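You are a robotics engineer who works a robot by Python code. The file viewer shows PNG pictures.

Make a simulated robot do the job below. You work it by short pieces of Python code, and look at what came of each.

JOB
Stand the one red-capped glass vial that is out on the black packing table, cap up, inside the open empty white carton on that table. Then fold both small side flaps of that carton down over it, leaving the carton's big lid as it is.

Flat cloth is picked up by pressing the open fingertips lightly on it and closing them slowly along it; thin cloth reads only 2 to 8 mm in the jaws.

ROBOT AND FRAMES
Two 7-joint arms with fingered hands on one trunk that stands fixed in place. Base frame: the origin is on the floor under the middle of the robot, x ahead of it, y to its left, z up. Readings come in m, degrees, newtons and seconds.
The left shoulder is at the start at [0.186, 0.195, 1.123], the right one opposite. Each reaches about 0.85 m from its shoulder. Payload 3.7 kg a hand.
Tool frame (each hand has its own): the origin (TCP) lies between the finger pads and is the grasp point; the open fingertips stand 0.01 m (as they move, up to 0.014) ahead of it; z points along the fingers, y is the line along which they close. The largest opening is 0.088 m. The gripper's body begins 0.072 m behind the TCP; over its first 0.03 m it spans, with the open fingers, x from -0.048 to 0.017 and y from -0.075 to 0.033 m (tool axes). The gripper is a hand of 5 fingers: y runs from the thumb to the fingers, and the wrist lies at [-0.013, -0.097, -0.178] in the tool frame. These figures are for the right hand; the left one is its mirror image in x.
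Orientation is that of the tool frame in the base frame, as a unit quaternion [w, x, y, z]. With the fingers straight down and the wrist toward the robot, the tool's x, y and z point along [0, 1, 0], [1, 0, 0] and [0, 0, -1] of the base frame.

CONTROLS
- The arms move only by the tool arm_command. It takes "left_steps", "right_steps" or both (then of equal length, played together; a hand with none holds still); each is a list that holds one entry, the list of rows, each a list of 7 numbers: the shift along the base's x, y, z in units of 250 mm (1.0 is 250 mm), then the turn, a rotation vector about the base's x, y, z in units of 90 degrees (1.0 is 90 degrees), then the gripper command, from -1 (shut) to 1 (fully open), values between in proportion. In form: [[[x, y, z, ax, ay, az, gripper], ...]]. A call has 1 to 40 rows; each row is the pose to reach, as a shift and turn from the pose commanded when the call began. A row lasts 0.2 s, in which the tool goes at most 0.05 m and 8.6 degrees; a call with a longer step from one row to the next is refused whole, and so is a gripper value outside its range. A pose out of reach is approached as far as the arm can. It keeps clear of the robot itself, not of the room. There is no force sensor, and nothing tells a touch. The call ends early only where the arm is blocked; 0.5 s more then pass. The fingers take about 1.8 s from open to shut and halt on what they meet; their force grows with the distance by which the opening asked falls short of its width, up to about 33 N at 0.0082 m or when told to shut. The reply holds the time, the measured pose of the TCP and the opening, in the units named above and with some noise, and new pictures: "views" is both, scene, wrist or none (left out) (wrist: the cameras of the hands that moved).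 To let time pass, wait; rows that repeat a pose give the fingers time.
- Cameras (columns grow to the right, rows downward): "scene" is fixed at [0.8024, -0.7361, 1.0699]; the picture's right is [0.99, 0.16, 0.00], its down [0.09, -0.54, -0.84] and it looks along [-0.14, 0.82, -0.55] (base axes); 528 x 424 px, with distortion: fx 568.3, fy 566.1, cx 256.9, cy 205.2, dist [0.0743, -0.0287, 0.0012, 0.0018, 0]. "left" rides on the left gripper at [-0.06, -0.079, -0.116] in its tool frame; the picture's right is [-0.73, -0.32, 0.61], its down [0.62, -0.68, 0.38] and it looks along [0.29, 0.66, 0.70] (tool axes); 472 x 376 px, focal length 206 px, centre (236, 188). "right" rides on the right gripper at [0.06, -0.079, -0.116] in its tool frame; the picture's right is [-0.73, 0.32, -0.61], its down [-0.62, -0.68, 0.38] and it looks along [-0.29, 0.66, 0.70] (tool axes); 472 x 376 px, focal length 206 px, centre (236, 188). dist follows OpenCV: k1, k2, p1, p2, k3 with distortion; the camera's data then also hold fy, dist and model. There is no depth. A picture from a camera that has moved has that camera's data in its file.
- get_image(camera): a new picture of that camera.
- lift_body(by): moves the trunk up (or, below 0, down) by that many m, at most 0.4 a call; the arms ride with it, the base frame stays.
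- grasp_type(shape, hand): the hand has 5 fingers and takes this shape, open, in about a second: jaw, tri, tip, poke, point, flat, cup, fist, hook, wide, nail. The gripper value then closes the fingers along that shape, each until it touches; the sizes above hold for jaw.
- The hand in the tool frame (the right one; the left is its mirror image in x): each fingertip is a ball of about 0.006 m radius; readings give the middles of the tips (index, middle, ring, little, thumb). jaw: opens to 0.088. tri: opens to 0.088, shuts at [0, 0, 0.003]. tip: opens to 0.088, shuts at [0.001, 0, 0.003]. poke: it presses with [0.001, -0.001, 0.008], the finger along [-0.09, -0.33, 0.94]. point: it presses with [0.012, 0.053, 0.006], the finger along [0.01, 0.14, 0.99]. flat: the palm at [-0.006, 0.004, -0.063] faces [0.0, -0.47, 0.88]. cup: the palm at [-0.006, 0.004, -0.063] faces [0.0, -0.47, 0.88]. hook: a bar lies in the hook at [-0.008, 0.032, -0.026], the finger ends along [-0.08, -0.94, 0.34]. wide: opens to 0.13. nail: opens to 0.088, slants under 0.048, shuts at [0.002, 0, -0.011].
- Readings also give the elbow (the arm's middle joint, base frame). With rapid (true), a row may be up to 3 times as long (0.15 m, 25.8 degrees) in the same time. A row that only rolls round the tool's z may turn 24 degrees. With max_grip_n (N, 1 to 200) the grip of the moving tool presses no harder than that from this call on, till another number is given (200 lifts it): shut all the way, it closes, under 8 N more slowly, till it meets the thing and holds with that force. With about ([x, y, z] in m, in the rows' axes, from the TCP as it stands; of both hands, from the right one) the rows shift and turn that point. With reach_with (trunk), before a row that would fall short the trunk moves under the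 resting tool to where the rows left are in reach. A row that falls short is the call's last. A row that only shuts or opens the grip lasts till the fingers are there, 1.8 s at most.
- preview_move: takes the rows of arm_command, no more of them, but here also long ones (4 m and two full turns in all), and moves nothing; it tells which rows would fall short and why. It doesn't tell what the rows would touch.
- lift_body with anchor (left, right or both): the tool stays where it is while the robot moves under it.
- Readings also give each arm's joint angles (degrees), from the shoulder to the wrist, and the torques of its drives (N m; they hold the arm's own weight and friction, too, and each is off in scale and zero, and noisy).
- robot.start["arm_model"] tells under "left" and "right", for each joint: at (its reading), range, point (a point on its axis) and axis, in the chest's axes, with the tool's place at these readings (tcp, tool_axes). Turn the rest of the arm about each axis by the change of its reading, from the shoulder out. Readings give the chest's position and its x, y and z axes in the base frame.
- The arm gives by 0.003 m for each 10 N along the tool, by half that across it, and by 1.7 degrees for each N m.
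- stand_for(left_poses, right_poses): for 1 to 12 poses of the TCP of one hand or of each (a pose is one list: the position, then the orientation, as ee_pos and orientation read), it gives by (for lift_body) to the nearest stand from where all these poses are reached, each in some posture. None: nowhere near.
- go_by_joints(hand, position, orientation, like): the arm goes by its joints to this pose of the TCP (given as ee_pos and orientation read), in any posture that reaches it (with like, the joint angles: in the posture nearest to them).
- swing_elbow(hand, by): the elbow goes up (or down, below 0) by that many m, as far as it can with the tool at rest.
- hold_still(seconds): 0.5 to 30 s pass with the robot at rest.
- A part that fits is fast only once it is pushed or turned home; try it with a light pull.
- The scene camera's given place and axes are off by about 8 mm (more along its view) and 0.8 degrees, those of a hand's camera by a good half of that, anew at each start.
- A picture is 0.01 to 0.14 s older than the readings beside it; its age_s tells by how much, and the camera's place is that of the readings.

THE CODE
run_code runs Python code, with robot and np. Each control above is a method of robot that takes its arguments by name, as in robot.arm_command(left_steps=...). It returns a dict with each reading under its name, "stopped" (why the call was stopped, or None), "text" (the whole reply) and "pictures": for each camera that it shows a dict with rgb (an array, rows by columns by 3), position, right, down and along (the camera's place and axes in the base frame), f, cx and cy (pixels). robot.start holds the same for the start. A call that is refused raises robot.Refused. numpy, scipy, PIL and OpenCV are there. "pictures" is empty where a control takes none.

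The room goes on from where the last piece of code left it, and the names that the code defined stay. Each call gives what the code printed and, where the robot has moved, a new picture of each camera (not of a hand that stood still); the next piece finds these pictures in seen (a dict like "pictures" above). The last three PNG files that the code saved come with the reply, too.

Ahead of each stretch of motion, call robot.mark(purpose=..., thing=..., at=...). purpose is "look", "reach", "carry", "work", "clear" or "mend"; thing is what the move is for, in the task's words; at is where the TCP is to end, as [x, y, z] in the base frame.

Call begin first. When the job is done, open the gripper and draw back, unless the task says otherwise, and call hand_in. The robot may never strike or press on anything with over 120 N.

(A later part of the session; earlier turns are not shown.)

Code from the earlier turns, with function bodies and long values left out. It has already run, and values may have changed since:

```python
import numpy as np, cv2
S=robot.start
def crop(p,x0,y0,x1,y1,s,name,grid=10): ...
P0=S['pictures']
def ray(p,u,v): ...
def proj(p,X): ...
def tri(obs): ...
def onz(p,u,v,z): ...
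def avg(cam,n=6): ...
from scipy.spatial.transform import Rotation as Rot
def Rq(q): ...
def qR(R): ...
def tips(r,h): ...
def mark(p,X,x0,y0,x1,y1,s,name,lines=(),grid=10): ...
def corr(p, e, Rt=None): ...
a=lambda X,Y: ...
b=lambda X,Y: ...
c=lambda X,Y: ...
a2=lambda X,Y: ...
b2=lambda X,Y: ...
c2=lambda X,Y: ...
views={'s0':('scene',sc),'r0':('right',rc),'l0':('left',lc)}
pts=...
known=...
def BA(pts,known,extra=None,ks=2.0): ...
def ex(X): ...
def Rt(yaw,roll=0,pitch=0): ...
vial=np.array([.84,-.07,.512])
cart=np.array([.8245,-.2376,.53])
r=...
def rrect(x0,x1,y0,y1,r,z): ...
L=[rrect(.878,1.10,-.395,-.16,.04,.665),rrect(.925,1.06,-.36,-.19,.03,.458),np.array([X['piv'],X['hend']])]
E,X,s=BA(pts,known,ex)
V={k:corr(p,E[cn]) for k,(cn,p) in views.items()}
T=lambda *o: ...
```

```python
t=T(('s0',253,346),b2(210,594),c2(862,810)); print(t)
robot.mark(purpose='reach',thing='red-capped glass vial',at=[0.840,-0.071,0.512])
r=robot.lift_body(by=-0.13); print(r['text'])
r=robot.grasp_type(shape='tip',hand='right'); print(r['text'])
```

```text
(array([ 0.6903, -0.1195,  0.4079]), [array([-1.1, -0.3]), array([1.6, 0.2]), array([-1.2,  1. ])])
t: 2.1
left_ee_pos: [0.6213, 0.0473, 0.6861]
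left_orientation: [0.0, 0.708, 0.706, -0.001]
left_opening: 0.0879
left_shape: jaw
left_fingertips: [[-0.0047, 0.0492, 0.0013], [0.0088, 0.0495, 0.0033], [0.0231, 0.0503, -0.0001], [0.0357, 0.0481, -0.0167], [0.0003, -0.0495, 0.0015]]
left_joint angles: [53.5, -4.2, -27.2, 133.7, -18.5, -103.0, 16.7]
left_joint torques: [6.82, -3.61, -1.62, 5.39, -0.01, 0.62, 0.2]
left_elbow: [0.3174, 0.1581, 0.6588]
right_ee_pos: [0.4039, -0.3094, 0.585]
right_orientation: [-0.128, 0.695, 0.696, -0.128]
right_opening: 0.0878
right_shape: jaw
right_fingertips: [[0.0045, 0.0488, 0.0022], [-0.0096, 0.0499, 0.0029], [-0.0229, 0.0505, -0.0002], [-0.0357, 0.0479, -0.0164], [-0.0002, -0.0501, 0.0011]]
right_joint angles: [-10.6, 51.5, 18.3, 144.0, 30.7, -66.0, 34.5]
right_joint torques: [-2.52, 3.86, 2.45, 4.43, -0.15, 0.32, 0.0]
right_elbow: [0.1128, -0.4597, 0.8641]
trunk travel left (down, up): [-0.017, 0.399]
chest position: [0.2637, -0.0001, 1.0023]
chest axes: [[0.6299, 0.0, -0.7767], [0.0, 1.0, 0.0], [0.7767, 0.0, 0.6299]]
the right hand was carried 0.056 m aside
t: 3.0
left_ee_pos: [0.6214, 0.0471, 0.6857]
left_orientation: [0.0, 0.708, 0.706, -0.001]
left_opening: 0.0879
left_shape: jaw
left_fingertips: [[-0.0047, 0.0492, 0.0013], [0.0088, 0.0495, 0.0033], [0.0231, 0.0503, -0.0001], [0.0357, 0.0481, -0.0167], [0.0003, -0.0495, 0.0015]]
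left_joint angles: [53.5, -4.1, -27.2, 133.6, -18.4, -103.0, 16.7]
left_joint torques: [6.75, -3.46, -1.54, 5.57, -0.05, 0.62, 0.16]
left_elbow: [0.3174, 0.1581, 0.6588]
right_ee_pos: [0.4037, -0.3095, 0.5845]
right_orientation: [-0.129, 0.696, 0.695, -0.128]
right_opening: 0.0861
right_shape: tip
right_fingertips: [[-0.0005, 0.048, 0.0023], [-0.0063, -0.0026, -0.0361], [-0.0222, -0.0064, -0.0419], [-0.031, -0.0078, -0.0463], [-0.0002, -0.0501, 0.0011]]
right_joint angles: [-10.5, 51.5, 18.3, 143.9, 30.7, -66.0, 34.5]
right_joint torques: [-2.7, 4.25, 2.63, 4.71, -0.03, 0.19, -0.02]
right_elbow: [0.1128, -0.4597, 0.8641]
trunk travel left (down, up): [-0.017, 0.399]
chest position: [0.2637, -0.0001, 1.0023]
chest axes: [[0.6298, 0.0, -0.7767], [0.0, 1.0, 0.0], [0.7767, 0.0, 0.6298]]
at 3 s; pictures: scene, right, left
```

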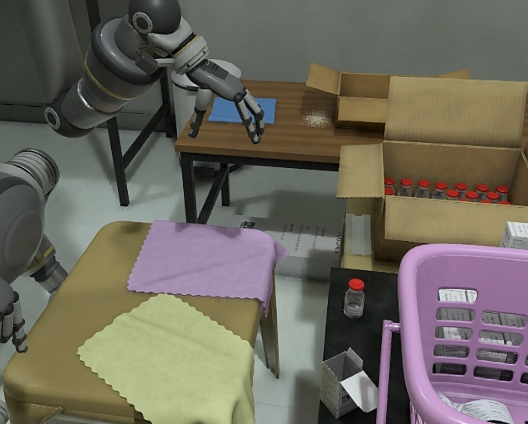

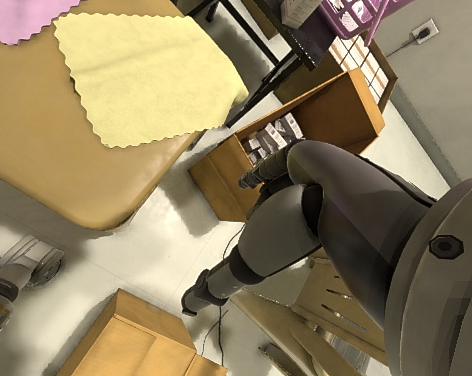

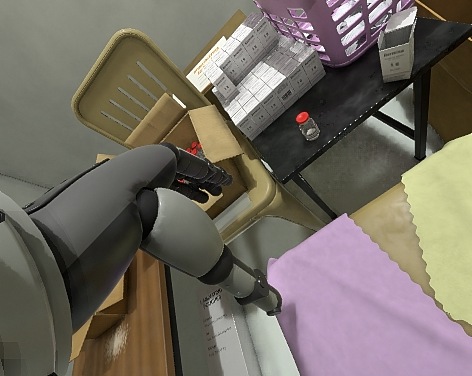

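```python
from scipy.interpolate import CubicSpline, PchipInterpolator
cmd={'p':np.array(r['right_ee_pos']),'R':Rq(r['right_orientation']),'g':1.0}
G=lambda w: float(np.clip(2*w/0.088-1,-1,1))
def rows_from(poses):
    out=[]
    for p,R,g in poses:
        out.append([float(v) for v in np.r_[(p-cmd['p'])/.25,Rot.from_matrix(R@cmd['R'].T).as_rotvec(degrees=True)/90,g]])
    return out
def path(wps,n,ease=True):
    # wps: list of (pos,R,g); smooth curve through them from the commanded pose
    W=[(cmd['p'],cmd['R'],cmd['g'])]+[(np.array(p,float),R,g) for p,R,g in wps]
    Y=np.array([np.r_[p,Rot.from_matrix(R@cmd['R'].T).as_rotvec(),g] for p,R,g in W])
    d=[max(np.linalg.norm(Y[i+1,:3]-Y[i,:3])/.05,np.degrees(np.linalg.norm(Y[i+1,3:6]-Y[i,3:6]))/8.6,1e-3) for i in range(len(Y)-1)]
    t=np.r_[0,np.cumsum(d)];t/=t[-1]
    f=PchipInterpolator(t,Y)
    u=np.arange(1,n+1)/n
    if ease: u=0.35*u+0.65*(3*u**2-2*u**3)
    return [(y[:3],Rot.from_rotvec(y[3:6]).as_matrix()@cmd['R'],float(np.clip(y[6],-1,1))) for y in f(u)]
last=r
def go(poses,**k):
    global last
    r=robot.arm_command(right_steps=[rows_from(poses)],**k)
    last=r
    if r['stopped']: print('STOPPED',r['text'])
    else: cmd['p'],cmd['R'],cmd['g']=poses[-1]
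    dR=Rot.from_matrix(Rq(r['right_orientation'])@cmd['R'].T).as_rotvec(degrees=True)
    print('t',r['t'],'pos',r['right_ee_pos'],'cmd',cmd['p'],'dR',dR,'open',r['right_opening'],'\n tips',r['right_fingertips'],'\n q',r['right_joint angles'],'elbow',r['right_elbow'],'tq',r['right_joint torques'])
    return r
def pv(poses): print(robot.preview_move(right_steps=[rows_from(poses)])['text'])
RG=Rt(105,-25)
ps=path([([0.66,-0.20,0.62],Rt(62,-15,3),G(.06)),([0.832,-0.072,0.565],RG,G(.046))],19)
rw=np.array(rows_from(ps)); dd=np.diff(np.r_[np.zeros((1,7)),rw],axis=0)
print(np.linalg.norm(dd[:,:3],axis=1).max()*.25,np.linalg.norm(dd[:,3:6],axis=1).max()*90)
pv(ps)
pv(ps+[(np.array(p),R,0) for p,R in[([.84,-.071,.512],RG),([.84,-.071,.60],RG),([.825,-.2385,.61],RG),([.825,-.2385,.53],RG),([.825,-.2385,.56],Rt(39,-25)),([.825,-.2385,.52],Rt(39,-25))]])
views['s1']=('scene',avg('scene'));views['r1']=('right',avg('right'));views['l1']=('left',avg('left'))
crop(views['l1'][1],280,0,440,150,6,'a.png')
```

```text
0.033939953815027374 7.866071235035283
every row is in reach
right fingertips at the last pose, as now bent (base frame): [[0.82, -0.024, 0.564], [0.824, -0.076, 0.602], [0.835, -0.076, 0.613], [0.842, -0.076, 0.622], [0.845, -0.119, 0.565]]
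every row is in reach
right fingertips at the last pose, as now bent (base frame): [[0.863, -0.208, 0.519], [0.817, -0.232, 0.557], [0.821, -0.242, 0.568], [0.824, -0.248, 0.577], [0.786, -0.269, 0.52]]
at 3 s; pictures: scene, a.png
```

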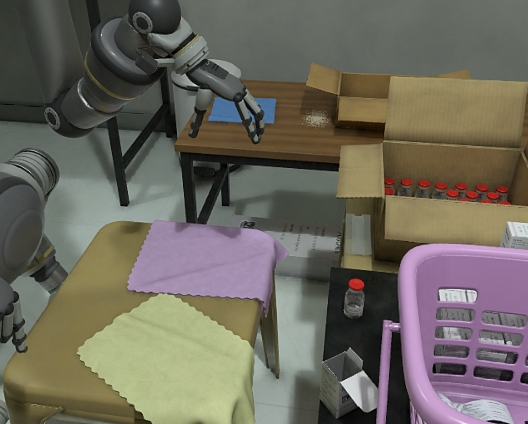

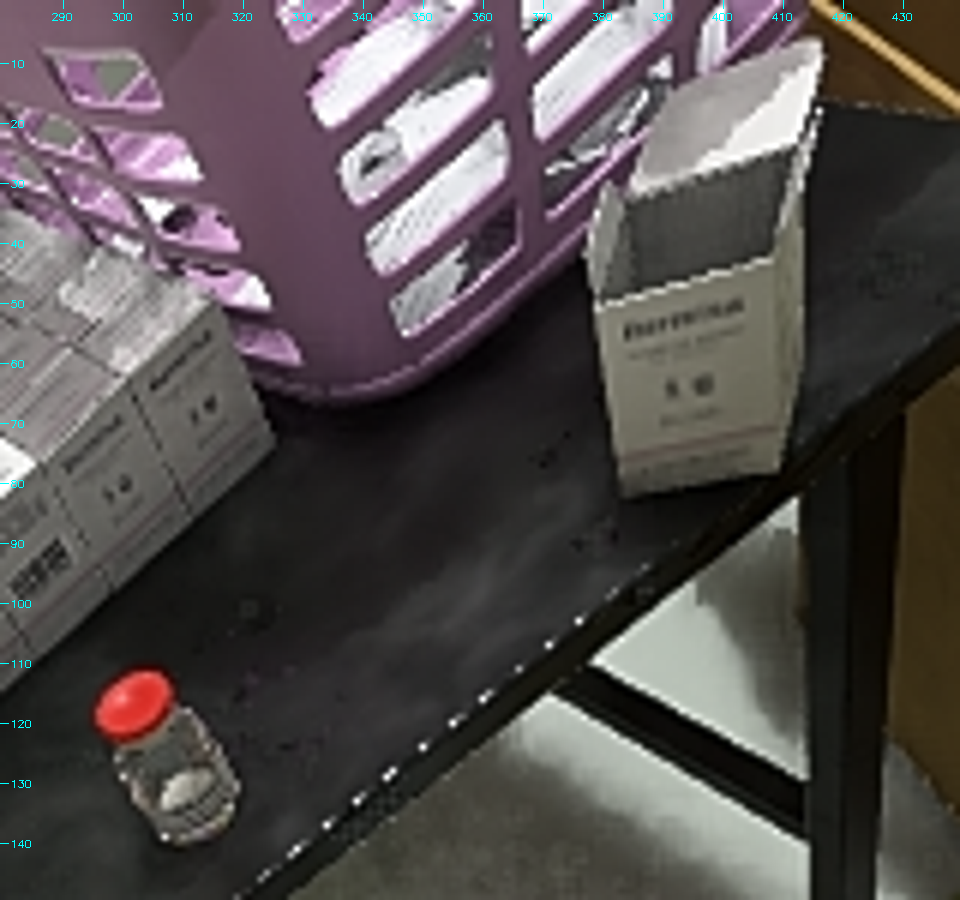

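```python
robot.mark(purpose='reach',thing='red-capped glass vial',at=[0.840,-0.071,0.512])
r=go(ps)
views['s2']=('scene',avg('scene'));views['r2']=('right',avg('right'));views['l2']=('left',avg('left'))
r2=r
crop(views['r2'][1],0,0,472,376,2,'a.png',20)
mark(corr(views['s2'][1],E['scene']),tips(r,'right'),240,120,420,424,4,'b.png')
mark(corr(views['l2'][1],E['left']),tips(r,'right'),240,0,440,200,5,'c.png')
```

```text
t 7.3 pos [0.8308, -0.071, 0.5677] cmd [ 0.832 -0.072  0.565] dR [-0.2599 -0.4428  0.2322] open 0.0454 
 tips [[0.0003, 0.0289, 0.0033], [-0.0082, -0.0027, -0.0397], [-0.0205, -0.0066, -0.0461], [-0.0297, -0.0071, -0.0522], [-0.0002, -0.0293, 0.0018]] 
 q [94.5, 21.0, -45.7, 63.0, 79.2, -61.6, -98.5] elbow [0.5087, -0.293, 0.772] tq [16.08, 1.69, 3.74, 4.78, 0.38, 0.32, 0.06]
at 7 s; pictures: scene, right, a.png, b.png, c.png
```

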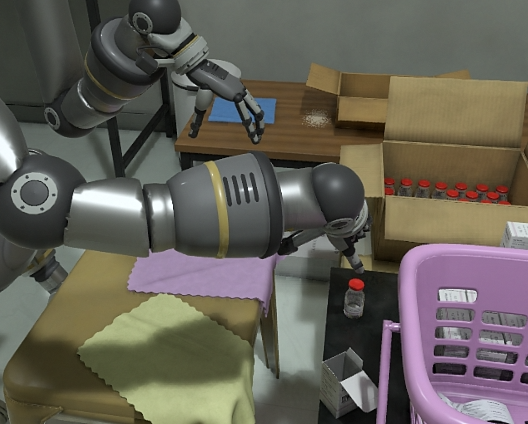

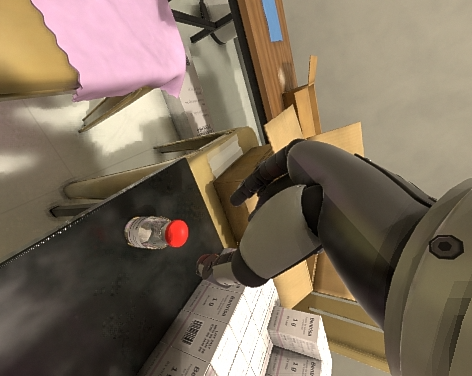

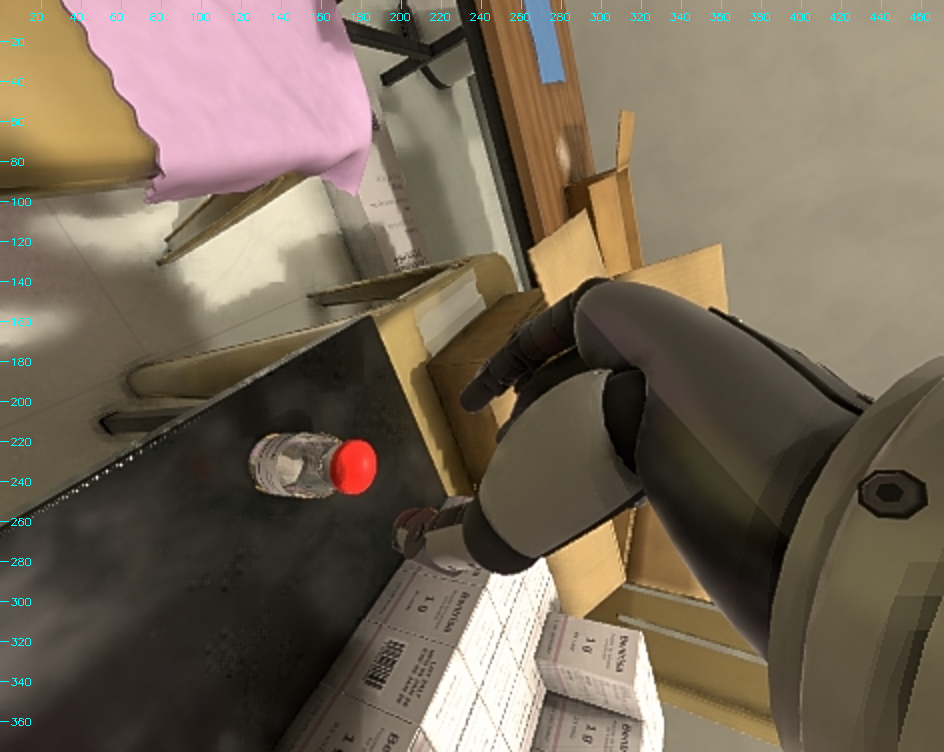

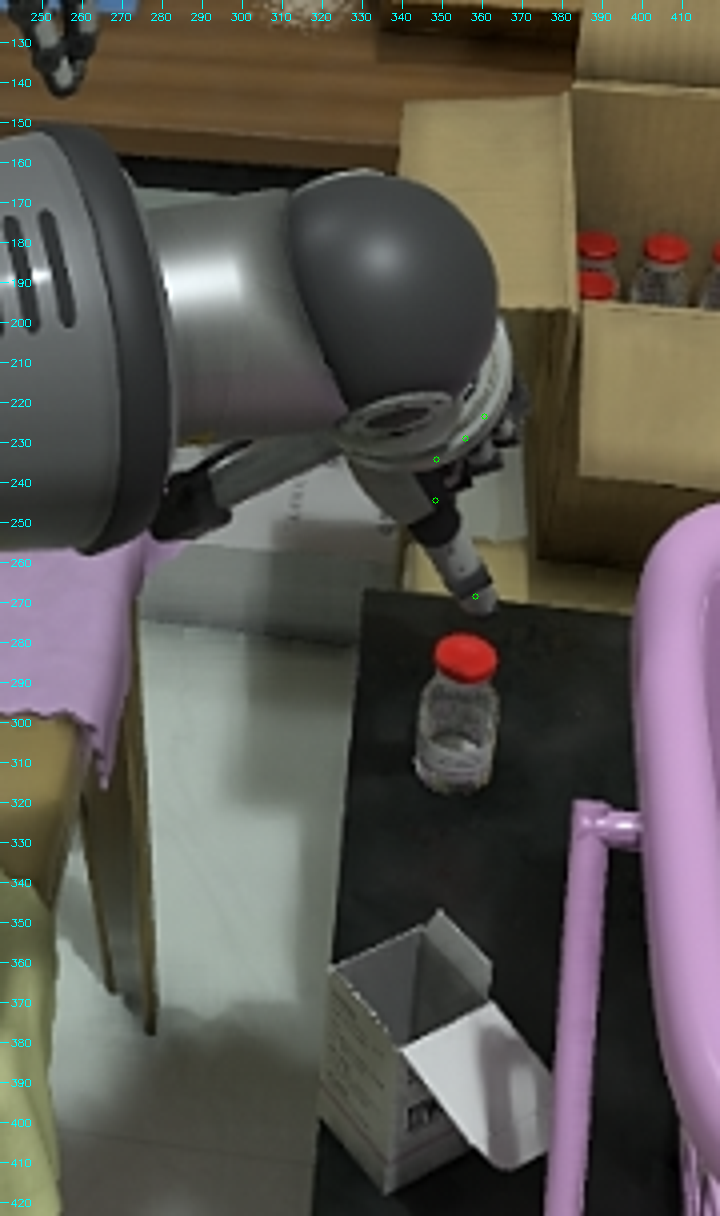

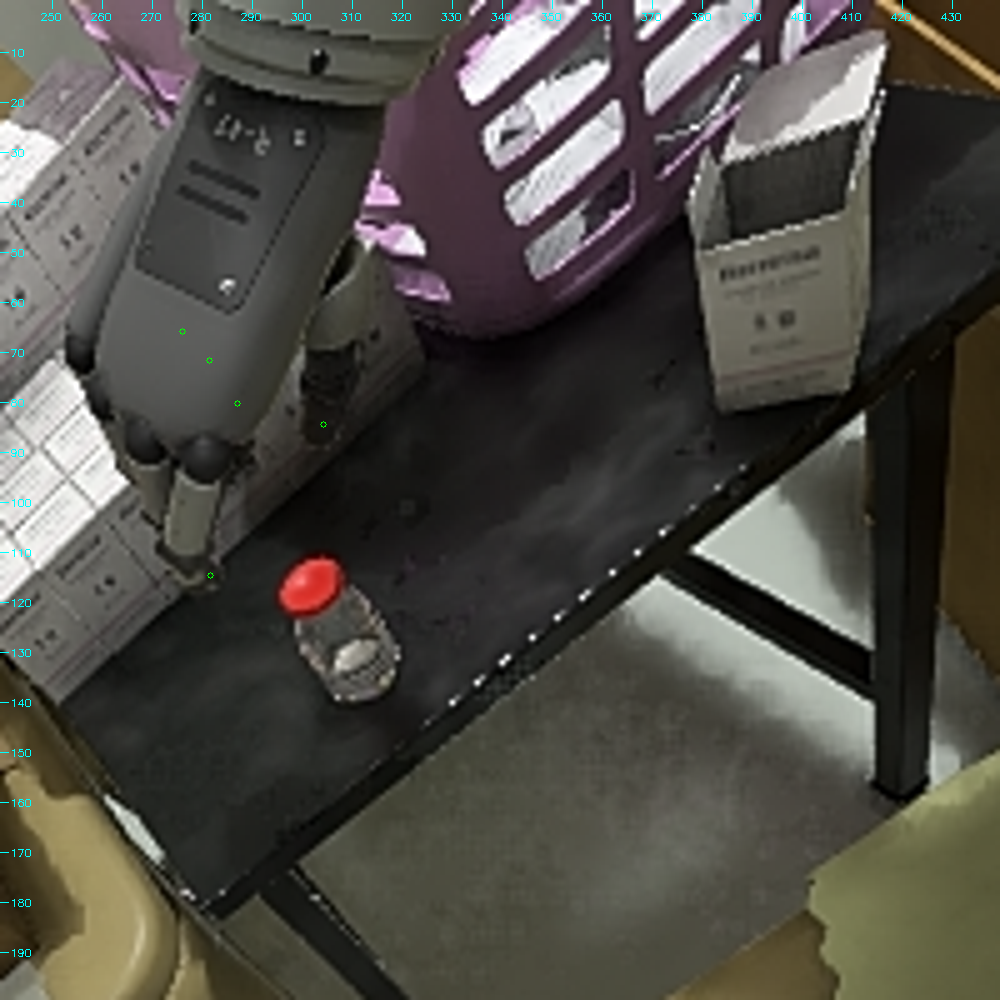

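```python
def redblob(p,u,v,R=20):
    im=p['rgb'].astype(float); x0,y0=int(u-R),int(v-R)
    w=im[max(y0,0):y0+2*R,max(x0,0):x0+2*R]
    s=w[...,0]-0.5*(w[...,1]+w[...,2])
    top=np.percentile(s[s>0.5*s.max()],50)
    m=np.clip((s/top-0.25)/0.5,0,1)
    n,lab=cv2.connectedComponents((m>0.02).astype(np.uint8))
    k=np.argmax([0]+[m[lab==i].sum() for i in range(1,n)])
    m=m*(lab==k)
    yy,xx=np.mgrid[:m.shape[0],:m.shape[1]]
    cx,cy=(m*xx).sum()/m.sum(),(m*yy).sum()/m.sum()
    C=np.cov(np.stack([xx.ravel(),yy.ravel()]),aweights=m.ravel(),bias=True)
    return cx+max(x0,0),cy+max(y0,0),4*np.sqrt(np.linalg.eigvalsh(C))
for k in('s0','r0','l0','l1','l2','r2'):
    cn,p=views[k]; q=corr(p,E[cn]); u,v=proj(q,X['cap'])[0]
    bl=redblob(p,u,v,22); print(k,(u,v),bl,bl[2]*((X['cap']-q['position'])@q['along'])/p['f'])
q=corr(views['r2'][1],E['right'])
mark(q,np.r_[tips(r2,'right'),[X['cap']]],110,170,270,300,6,'a.png')
mark(q,np.array([X[k] for k in('tabL','st2','st3','bigflap')]),160,140,320,376,4,'b.png')
```

```text
s0 (np.float64(356.0747108100108), np.float64(283.425830924577)) (np.float64(356.04136657433054), np.float64(283.95142461416697), array([11.8176, 15.7175])) [0.0177 0.0235]
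r0 (np.float64(146.2422089136245), np.float64(80.77665546471852)) (np.float64(145.99967246865057), np.float64(81.13644020213363), array([ 7.4243, 11.5078])) [0.0189 0.0293]
l0 (np.float64(324.19402562317714), np.float64(152.30134631306422)) (np.float64(324.2627888603595), np.float64(152.2617025478965), array([ 8.9657, 11.4925])) [0.0204 0.0261]
l1 (np.float64(301.95490023394063), np.float64(116.97040305803797)) (np.float64(301.92294792321746), np.float64(117.04650675291228), array([10.1606, 14.1526])) [0.0186 0.0259]
l2 (np.float64(301.867583015116), np.float64(116.73886872838187)) (np.float64(301.72187664062875), np.float64(116.82289959749909), array([10.2222, 13.858 ])) [0.0187 0.0254]
r2 (np.float64(180.7075498712442), np.float64(231.91250669646655)) (np.float64(176.97922542850944), np.float64(233.05030375352572), array([22.1339, 28.1494])) [0.0192 0.0244]
at 7 s; pictures: a.png, b.png
```

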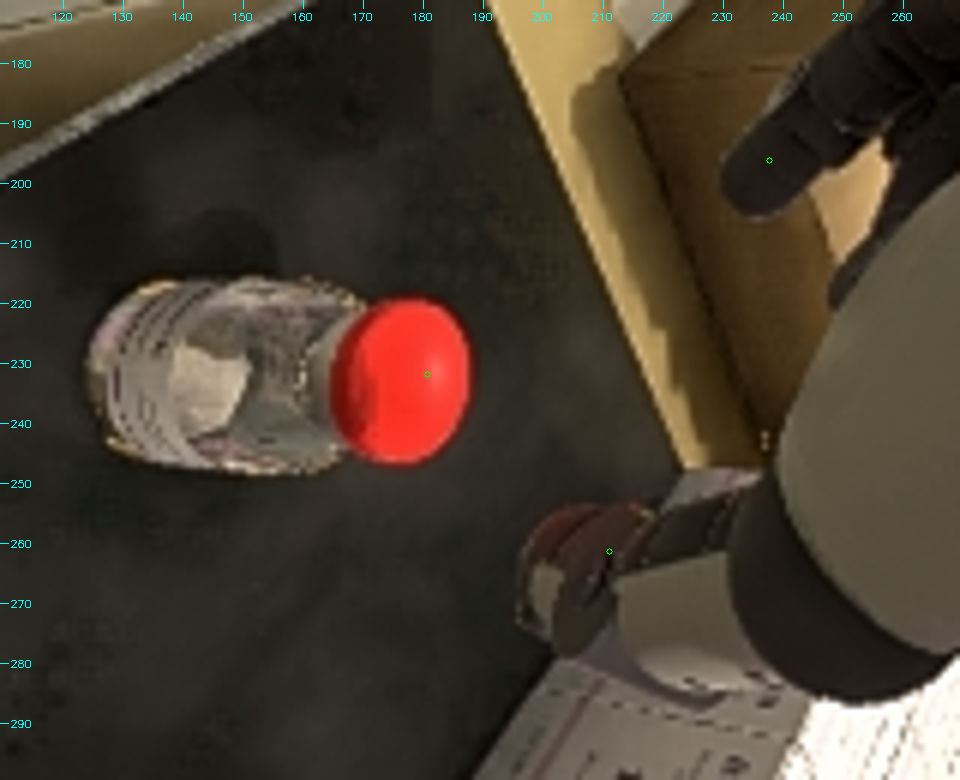

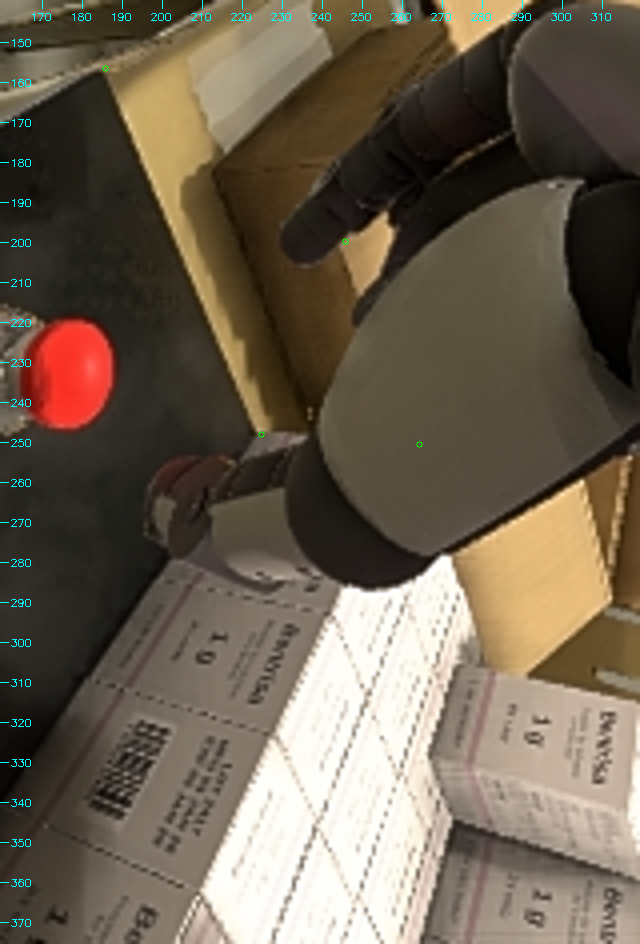

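```python
pts['cap']=[(k,)+redblob(views[k][1],*proj(corr(views[k][1],E[views[k][0]]),X['cap'])[0],22)[:2] for k in('s0','r0','l0','l1','l2','r2')]
d=lambda X,Y:('l1',X/6+279.5,Y/6-.5)
pts['tabL']+=[('r2',186.3,157.5),('l2',281.5,182.5)]
pts['st2']+=[('r2',224,247.7),('l2',251.5,139.8)]
pts['st1']+=[d(276,442)]
pts['A']+=[d(774,257)];pts['B']+=[d(598,304)];pts['C']+=[d(627,199)];pts['D']+=[d(793,146)]
pts['Ab']+=[d(779,470)];pts['Bb']+=[d(622,497)]
known+=[('r2',tips(r2,'right')[0],236,199.3),('r2',tips(r2,'right')[4],207,264),('s2',tips(r2,'right')[4],358.8,269.3),
 ('l2',tips(r2,'right')[0],281,114),('l2',tips(r2,'right')[4],303.5,85),('s2',tips(r2,'left')[0],255.3,139.5)]
def refit(ks=1.5):
    global E,X,V
    E,X,s=BA(pts,known,ex,ks)
    print(E,s.cost)
    V={k:corr(p,E[cn]) for k,(cn,p) in views.items()}
    for n in pts: print(n,X[n],[(v,)+tuple(np.round(proj(V[v],X[n])[0]-[u,w],1).tolist()) for v,u,w in pts[n]])
    print([(v,np.round(proj(V[v],P)[0]-[u,w],1)) for v,P,u,w in known])
refit()
def circ(c,r,n=24): return np.array([[c[0]+r*np.cos(t),c[1]+r*np.sin(t),c[2]] for t in np.linspace(0,2*np.pi,n)])
cp=X['cap'];zt=X['tabL'][2]
L=[circ(cp+[0,0,.002],.0115),circ(cp-[0,0,.002],.0115),circ([cp[0],cp[1],zt+.001],.015),circ([cp[0],cp[1],zt+.04],.015)]
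mark(V['r2'],None,110,200,200,265,10,'a.png',L)
mark(V['s2'],None,330,270,380,325,14,'b.png',L)
```

```text
{'scene': array([ 0.0013, -0.0112,  0.0004, -0.0002, -0.0024,  0.0043]), 'right': array([ 0.0053,  0.0003,  0.0039, -0.0015, -0.0025,  0.0028]), 'left': array([ 0.0002,  0.0002,  0.0028, -0.    , -0.0028,  0.002 ])} 26.016737485335497
cap [ 0.84   -0.0711  0.5138] [('s0', -0.0, 0.2), ('r0', 0.2, 0.1), ('l0', 0.1, 0.2), ('l1', 0.2, 0.1), ('l2', 0.3, 0.1), ('r2', 0.5, 0.0)]
A [ 0.7998 -0.236   0.5238] [('s0', -0.2, 0.3), ('r0', -0.1, -0.8), ('l1', -0.0, -0.1)]
B [ 0.8278 -0.214   0.5242] [('s0', -0.2, 0.2), ('r0', -0.4, 0.5), ('l0', -0.8, -0.0), ('l1', -0.2, -0.2)]
C [ 0.8493 -0.2403  0.5241] [('s0', -0.1, 0.2), ('r0', 0.3, -0.6), ('l0', 0.5, -0.2), ('l1', -0.3, 0.4)]
D [ 0.8231 -0.2629  0.5232] [('s0', -0.2, -0.1), ('r0', 0.4, -0.2), ('l0', -0.9, -0.8), ('l1', 0.6, 0.2)]
Ab [ 0.7997 -0.2362  0.4555] [('s0', 0.0, -0.2), ('r0', 0.4, -0.1), ('l0', -0.1, -0.2), ('l1', 0.2, 0.3)]
Db [ 0.823  -0.263   0.4558] [('s0', 0.1, -0.1), ('r0', -0.2, 0.2)]
Bb [ 0.8279 -0.2139  0.4558] [('r0', 0.3, -0.1), ('l0', -0.2, 0.1), ('l1', 0.4, 0.1)]
tabL [0.8001 0.0351 0.4558] [('s0', 0.3, -0.3), ('r0', 0.2, -0.2), ('l0', -0.1, 0.2), ('r2', -0.9, -0.6), ('l2', -0.5, -1.5)]
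piv [ 0.8647 -0.2806  0.645 ] [('s0', 0.8, -0.5), ('r0', -0.8, 0.9), ('l0', 1.0, 0.1)]
bigflap [0.8851 0.0585 0.5088] [('s0', -0.1, 0.2), ('r0', 0.1, -0.3)]
hend [ 0.8649 -0.3748  0.5243] [('r0', -0.8, 0.2), ('l0', -0.1, -0.3)]
tabR [ 0.8002 -0.339   0.4561] [('r0', 0.0, 1.5), ('l0', -0.2, 0.0)]
st1 [ 0.9554 -0.1835  0.4559] [('r0', 0.2, 0.1), ('l0', 0.1, -0.0), ('l1', -0.1, 0.2)]
st2 [0.9585 0.0357 0.4559] [('r0', 0.1, -0.2), ('l0', 0.4, 0.4), ('r2', 0.1, 0.3), ('l2', 0.1, 0.5)]
st3 [0.9581 0.0358 0.5258] [('r0', -0.4, 0.1), ('l0', -0.1, -0.4)]
[('s0', array([0.6, 0.1])), ('s0', array([-0.2, -0.4])), ('r0', array([-0.9,  1.7])), ('r0', array([-1.1,  0.6])), ('l0', array([-1.3, -0.2])), ('l0', array([-0. ,  0.1])), ('r2', array([ 0. , -1.7])), ('r2', array([ 1.2, -0.1])), ('s2', array([-0.2, -0.5])), ('l2', array([0.4, 0.6])), ('l2', array([ 0.5, -0.8])), ('s2', array([-0.5,  0.7]))]
at 7 s; pictures: a.png, b.png
```

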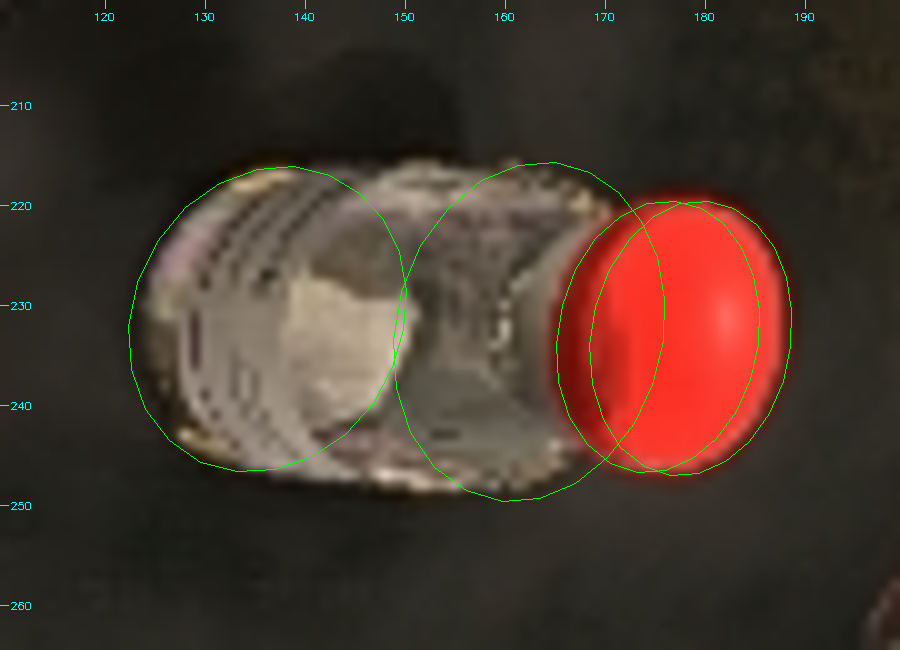

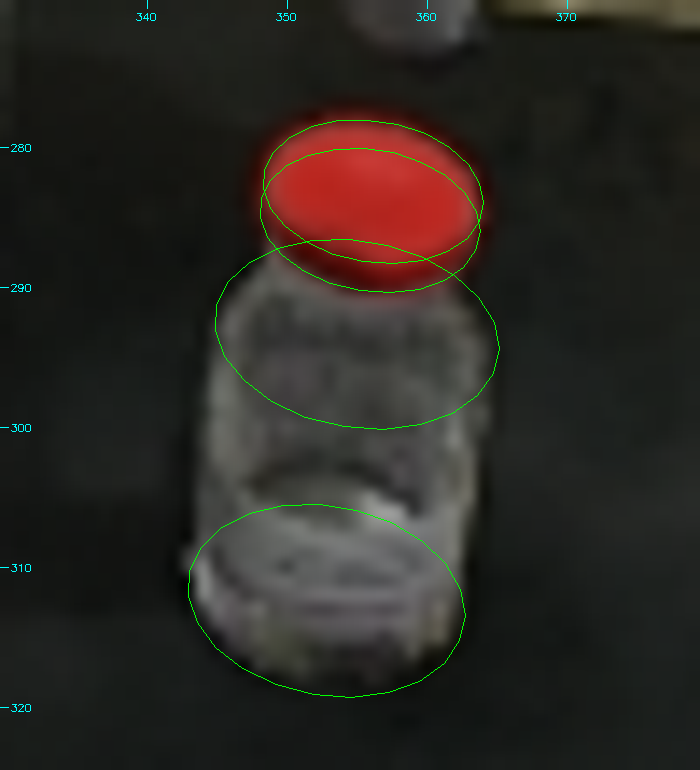

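```python
cmd['p']=np.array(r2['right_ee_pos']);cmd['R']=Rq(r2['right_orientation'])
ball=np.array([0.8400,-0.0711,0.5130])
tcp=ball-RG@np.array([0,0,0.003]);print(tcp)
robot.mark(purpose='reach',thing='red-capped glass vial',at=list(tcp))
r3=go(path([(tcp+[-0.001,0,0.02],RG,G(.042)),(tcp,RG,G(.038))],6))
def snap(i,cams=('scene','right','left'),n=5):
    for cn in cams:
        views[cn[0]+str(i)]=(cn,avg(cn,n)); V[cn[0]+str(i)]=corr(views[cn[0]+str(i)][1],E[cn])
snap(3)
tp=tips(r3,'right')[[0,4]];print(tp,tp.mean(0))
mark(V['r3'],tp,150,170,280,300,7,'a.png',L[:2])
mark(V['s3'],tp,325,255,385,325,10,'b.png',L[:2])
mark(V['l3'],tp,270,80,340,150,10,'c.png',L[:2])
```

```text
[ 0.8388 -0.0714  0.5157]
t 9.0 pos [0.8394, -0.0722, 0.5126] cmd [ 0.8388 -0.0714  0.5157] dR [-0.3028  0.1657 -0.4708] open 0.0384 
 tips [[-0.0004, 0.0247, 0.0033], [-0.0073, -0.0025, -0.04], [-0.0213, -0.0052, -0.0468], [-0.0297, -0.0071, -0.0522], [-0.0003, -0.0257, 0.0019]] 
 q [94.7, 15.1, -44.4, 47.9, 81.0, -58.6, -109.7] elbow [0.5168, -0.2614, 0.7644] tq [17.28, 0.47, 2.61, 4.66, 0.49, 0.27, -0.01]
[[ 0.8349 -0.0479  0.5097]
 [ 0.8469 -0.0968  0.5111]] [ 0.8409 -0.0723  0.5104]
at 9 s; pictures: scene, right, a.png, b.png, c.png
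```

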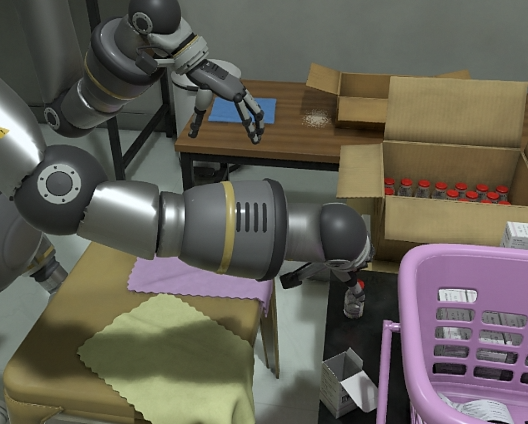

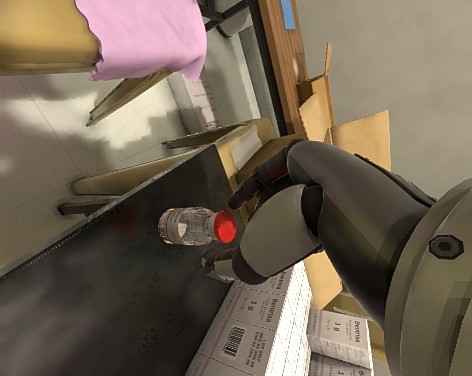

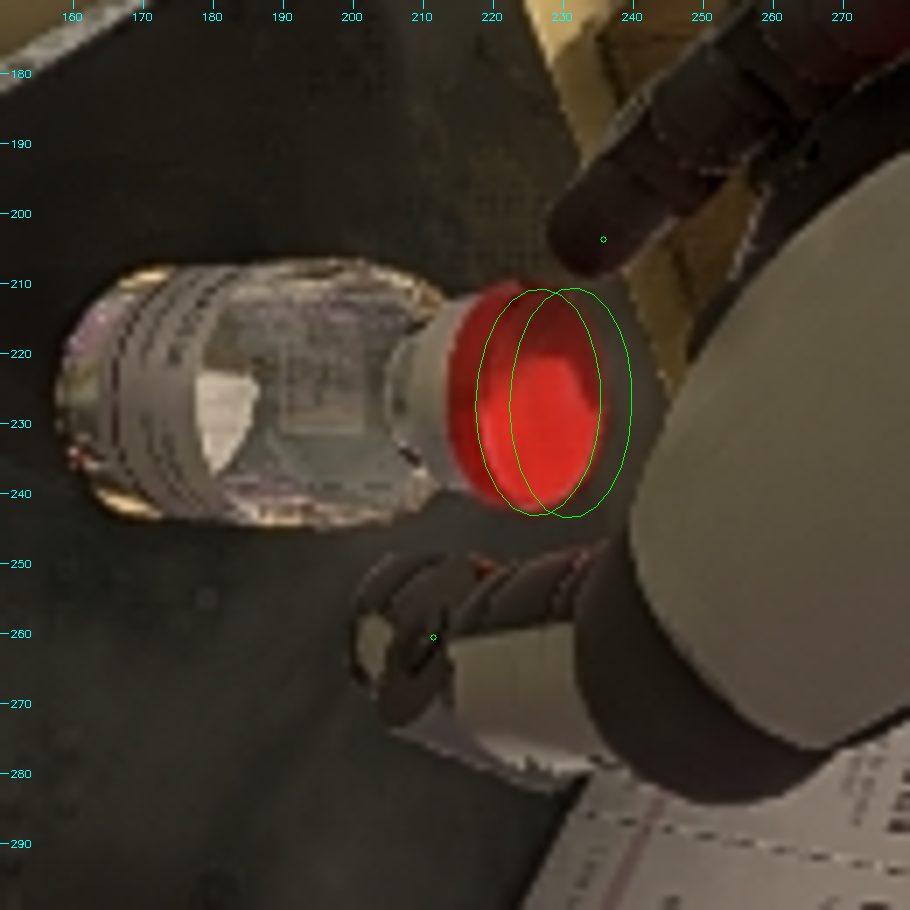

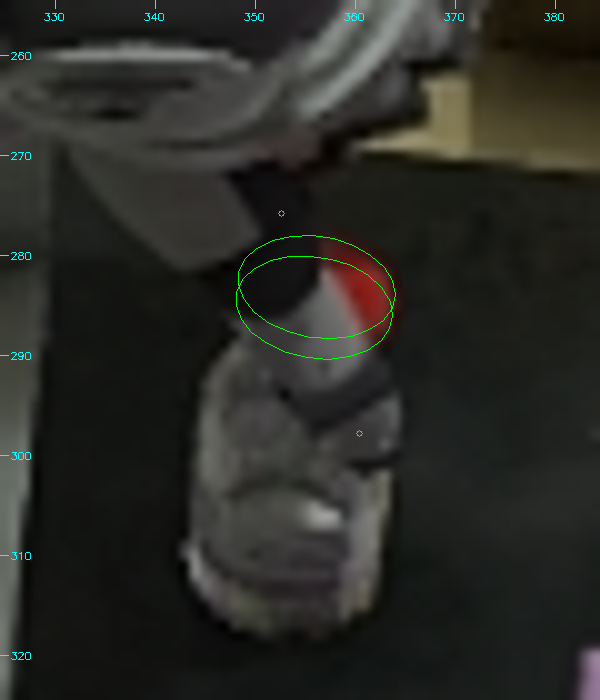

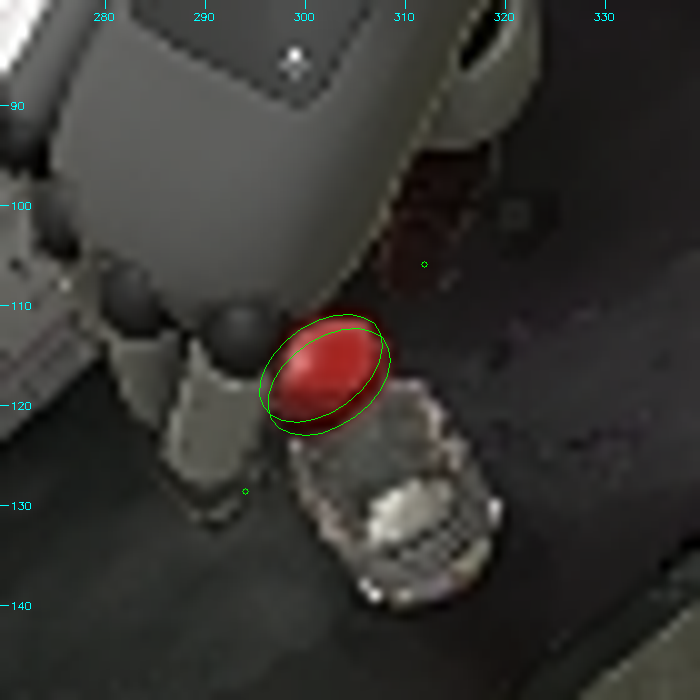

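```python
p0=P0['right'];M0=np.stack([p0['right'],p0['down'],p0['along']],1)
R0=Rq(S['right_orientation']);camR=R0.T@M0;camP=R0.T@(p0['position']-np.array(S['right_ee_pos']));print(camP,camR)
def tcp_of(p):
    M=np.stack([p['right'],p['down'],p['along']],1);R=M@camR.T
    return p['position']-R@camP,R
am=S['arm_model']['right']
def fk(r):
    P=np.array(am['tcp']);R=np.array(am['tool_axes']).T
    for i in range(6,-1,-1):
        Ri=Rot.from_rotvec(np.array(am['axis'][i])*np.radians(r['right_joint angles'][i]-am['at'][i])).as_matrix()
        P=Ri@(P-am['point'][i])+am['point'][i];R=Ri@R
    C=np.array(r['chest axes']).T
    return C@P+r['chest position'],C@R
for k,rr in(('r2',r2),('r3',r3)):
    print(k,rr['right_ee_pos'],tcp_of(views[k][1])[0],fk(rr)[0],rr['chest position'],rr['left_ee_pos'],views[k][1]['age_s'])
for i in range(3):
    p=robot.get_image(camera='right')['pictures']['right'];print(tcp_of(p)[0],redblob(p,225,226,25)[:2])
print(tcp_of(seen['right'])[0],redblob(seen['right'],225,226,25)[:2])
```

```text
[ 0.059  -0.0792 -0.118 ] [[-0.7271 -0.6227 -0.2891]
 [ 0.3224 -0.6816  0.6569]
 [-0.6061  0.3843  0.6963]]
r2 [0.8308, -0.071, 0.5677] [ 0.832  -0.0709  0.5661] [ 0.8324 -0.0706  0.568 ] [0.2637, -0.0002, 1.0023] [0.6203, 0.0478, 0.6843] 0.1
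r3 [0.8394, -0.0722, 0.5126] [ 0.8387 -0.0723  0.5112] [ 0.8402 -0.0714  0.5147] [0.2637, -0.0001, 1.0023] [0.6202, 0.0476, 0.6843] 0.097
[ 0.8387 -0.0723  0.5112] (np.float64(224.63385161940522), np.float64(228.0237526248555))
[ 0.8387 -0.0723  0.5112] (np.float64(224.61769155106333), np.float64(228.00751619577383))
[ 0.8387 -0.0723  0.5112] (np.float64(224.6436107894099), np.float64(228.06380457324462))
[ 0.8387 -0.0723  0.5112] (np.float64(224.63194005719836), np.float64(228.0206579850143))
at 9 s; pictures: none, as the robot has not moved
```

```python
cmd['p']=np.array([0.8392,-0.0722,0.5135])   # best estimate of the pose now commanded
robot.mark(purpose='reach',thing='red-capped glass vial',at=list(cmd['p']))
r4=go([(cmd['p'].copy(),cmd['R'],-1.0)],max_grip_n=6)
snap(4)
tp=tips(r4,'right')[[0,4]];print(tp,tp.mean(0))
mark(V['r4'],tp,150,170,280,300,7,'a.png')
mark(V['s4'],tp,325,255,385,325,10,'b.png',L)
mark(V['l4'],tp,270,80,340,150,10,'c.png',L)
```

```text
t 10.7 pos [0.8396, -0.0724, 0.5125] cmd [ 0.8392 -0.0722  0.5135] dR [-0.3028  0.1657 -0.4708] open 0.0159 
 tips [[-0.0001, 0.0115, 0.0032], [-0.0067, -0.0031, -0.0428], [-0.0209, -0.0057, -0.05], [-0.0291, -0.0071, -0.0554], [0.0002, -0.0159, 0.001]] 
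 q [94.7, 15.1, -44.4, 47.9, 81.0, -58.6, -109.7] elbow [0.5168, -0.2614, 0.7644] tq [16.74, 0.43, 2.69, 4.88, 0.52, 0.17, 0.03]
[[ 0.8381 -0.0609  0.5096]
 [ 0.8438 -0.0877  0.5116]] [ 0.841  -0.0743  0.5106]
at 11 s; pictures: scene, right, a.png, b.png, c.png
```

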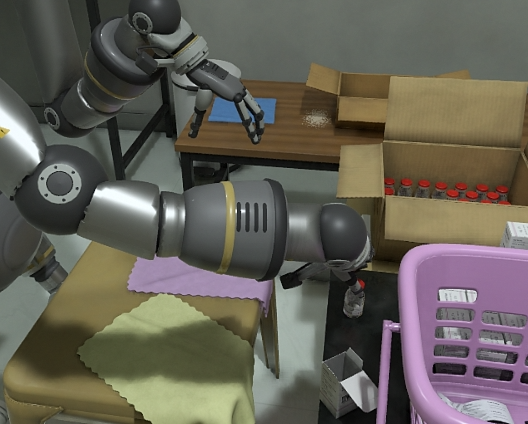

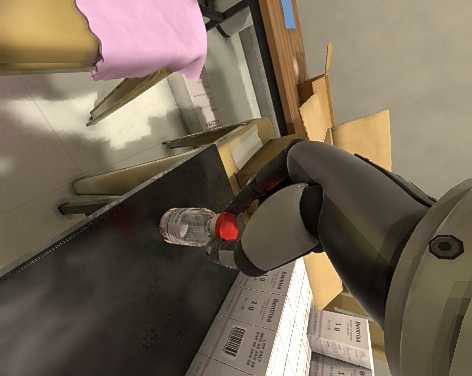

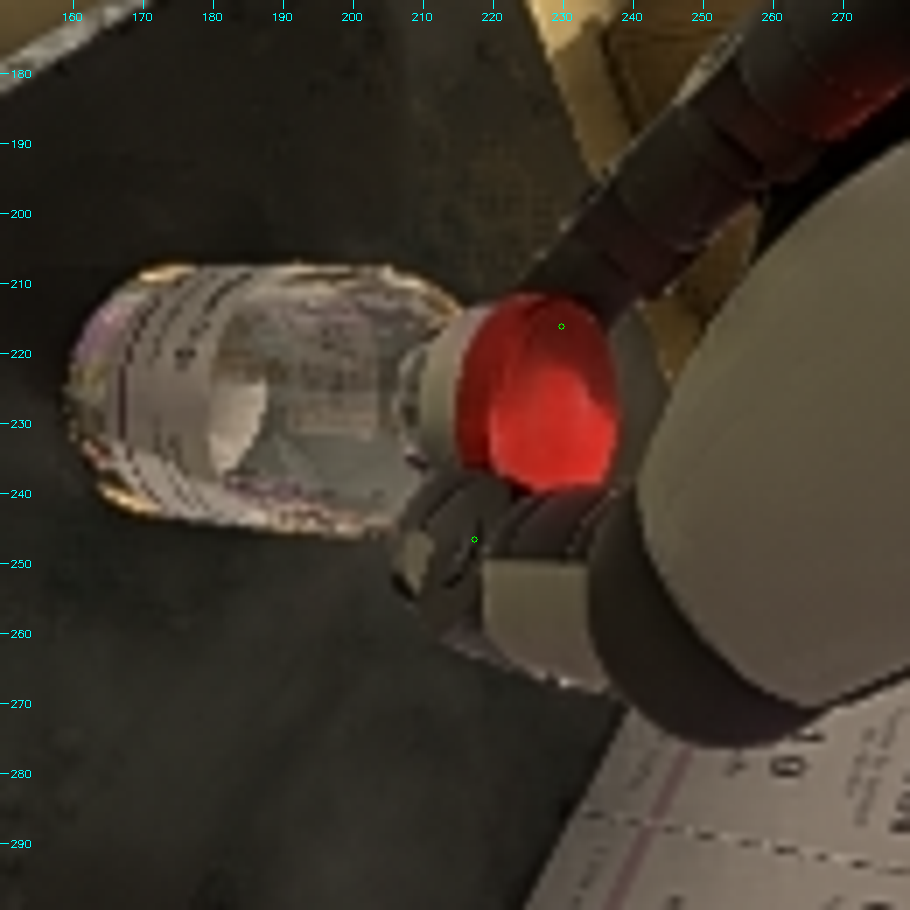

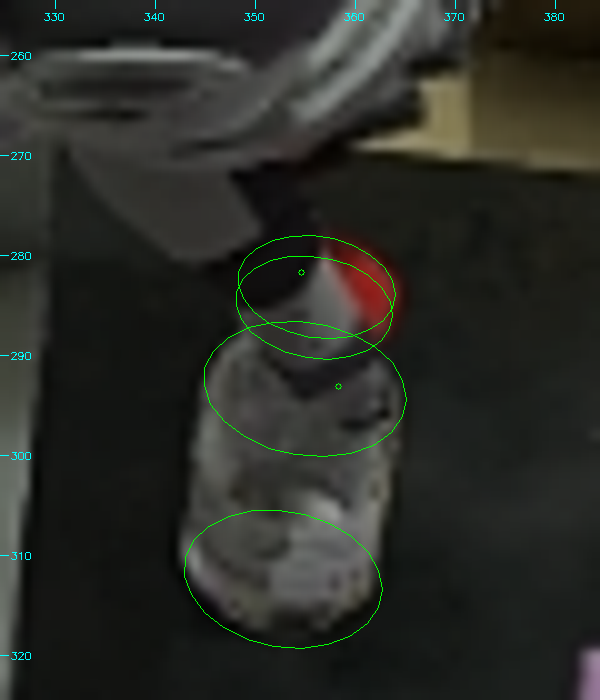

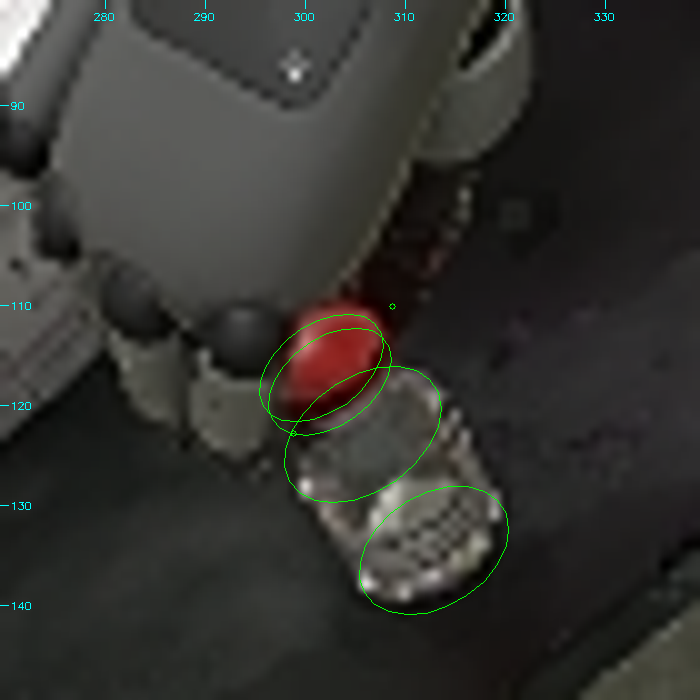

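```python
RC=cmd['R'].copy(); pick=cmd['p'].copy()
hov=np.array([0.824,-0.2375,0.604])
ps=path([(pick+[0,0,0.03],RC,-1),([0.832,-0.115,0.598],RC,-1),([0.826,-0.185,0.612],RC,-1),(hov,RC,-1)],15)
for p,_,_ in ps: print(p)
pv(ps)
robot.mark(purpose='carry',thing='red-capped glass vial',at=[0.824,-0.2375,0.534])
r5=go(ps)
snap(5)
box=[np.array([X[k] for k in 'ABCDA']),np.array([X[k] for k in('D','Db','Ab','A','Ab','Bb','B')])]
mark(V['r5'],None,90,160,260,310,6,'a.png',box)
mark(V['s5'],None,305,290,395,424,8,'b.png',box)
mark(V['l5'],None,340,0,440,90,10,'c.png',box)
```

```text
[ 0.8392 -0.0722  0.521 ]
[ 0.8392 -0.0722  0.5317]
[ 0.8392 -0.0722  0.5443]
[ 0.8385 -0.076   0.5589]
[ 0.8365 -0.0864  0.5751]
[ 0.834  -0.1014  0.5897]
[ 0.8318 -0.117   0.5988]
[ 0.8299 -0.1346  0.6046]
[ 0.8281 -0.1544  0.609 ]
[ 0.8266 -0.174   0.6116]
[ 0.8257 -0.1915  0.6119]
[ 0.825  -0.2069  0.6106]
[ 0.8245 -0.2201  0.6084]
[ 0.8242 -0.2305  0.606 ]
[ 0.824  -0.2375  0.604 ]
every row is in reach
right fingertips at the last pose, as now bent (base frame): [[0.823, -0.225, 0.602], [0.814, -0.242, 0.646], [0.825, -0.243, 0.659], [0.831, -0.242, 0.667], [0.83, -0.252, 0.603]]
t 14.2 pos [0.8253, -0.2389, 0.6035] cmd [ 0.824  -0.2375  0.604 ] dR [-0.3028  0.1657 -0.4708] open 0.0158 
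 tips [[-0.0001, 0.0115, 0.0032], [-0.0072, -0.0025, -0.0486], [-0.0205, -0.0037, -0.055], [-0.0315, -0.0043, -0.0588], [0.0002, -0.0159, 0.001]] 
 q [93.4, 35.9, -36.6, 63.2, 89.6, -72.9, -110.1] elbow [0.4835, -0.3785, 0.7972] tq [15.54, 5.44, 3.94, 4.74, 0.53, 0.09, 0.07]
at 14 s; pictures: scene, right, a.png, b.png, c.png
```

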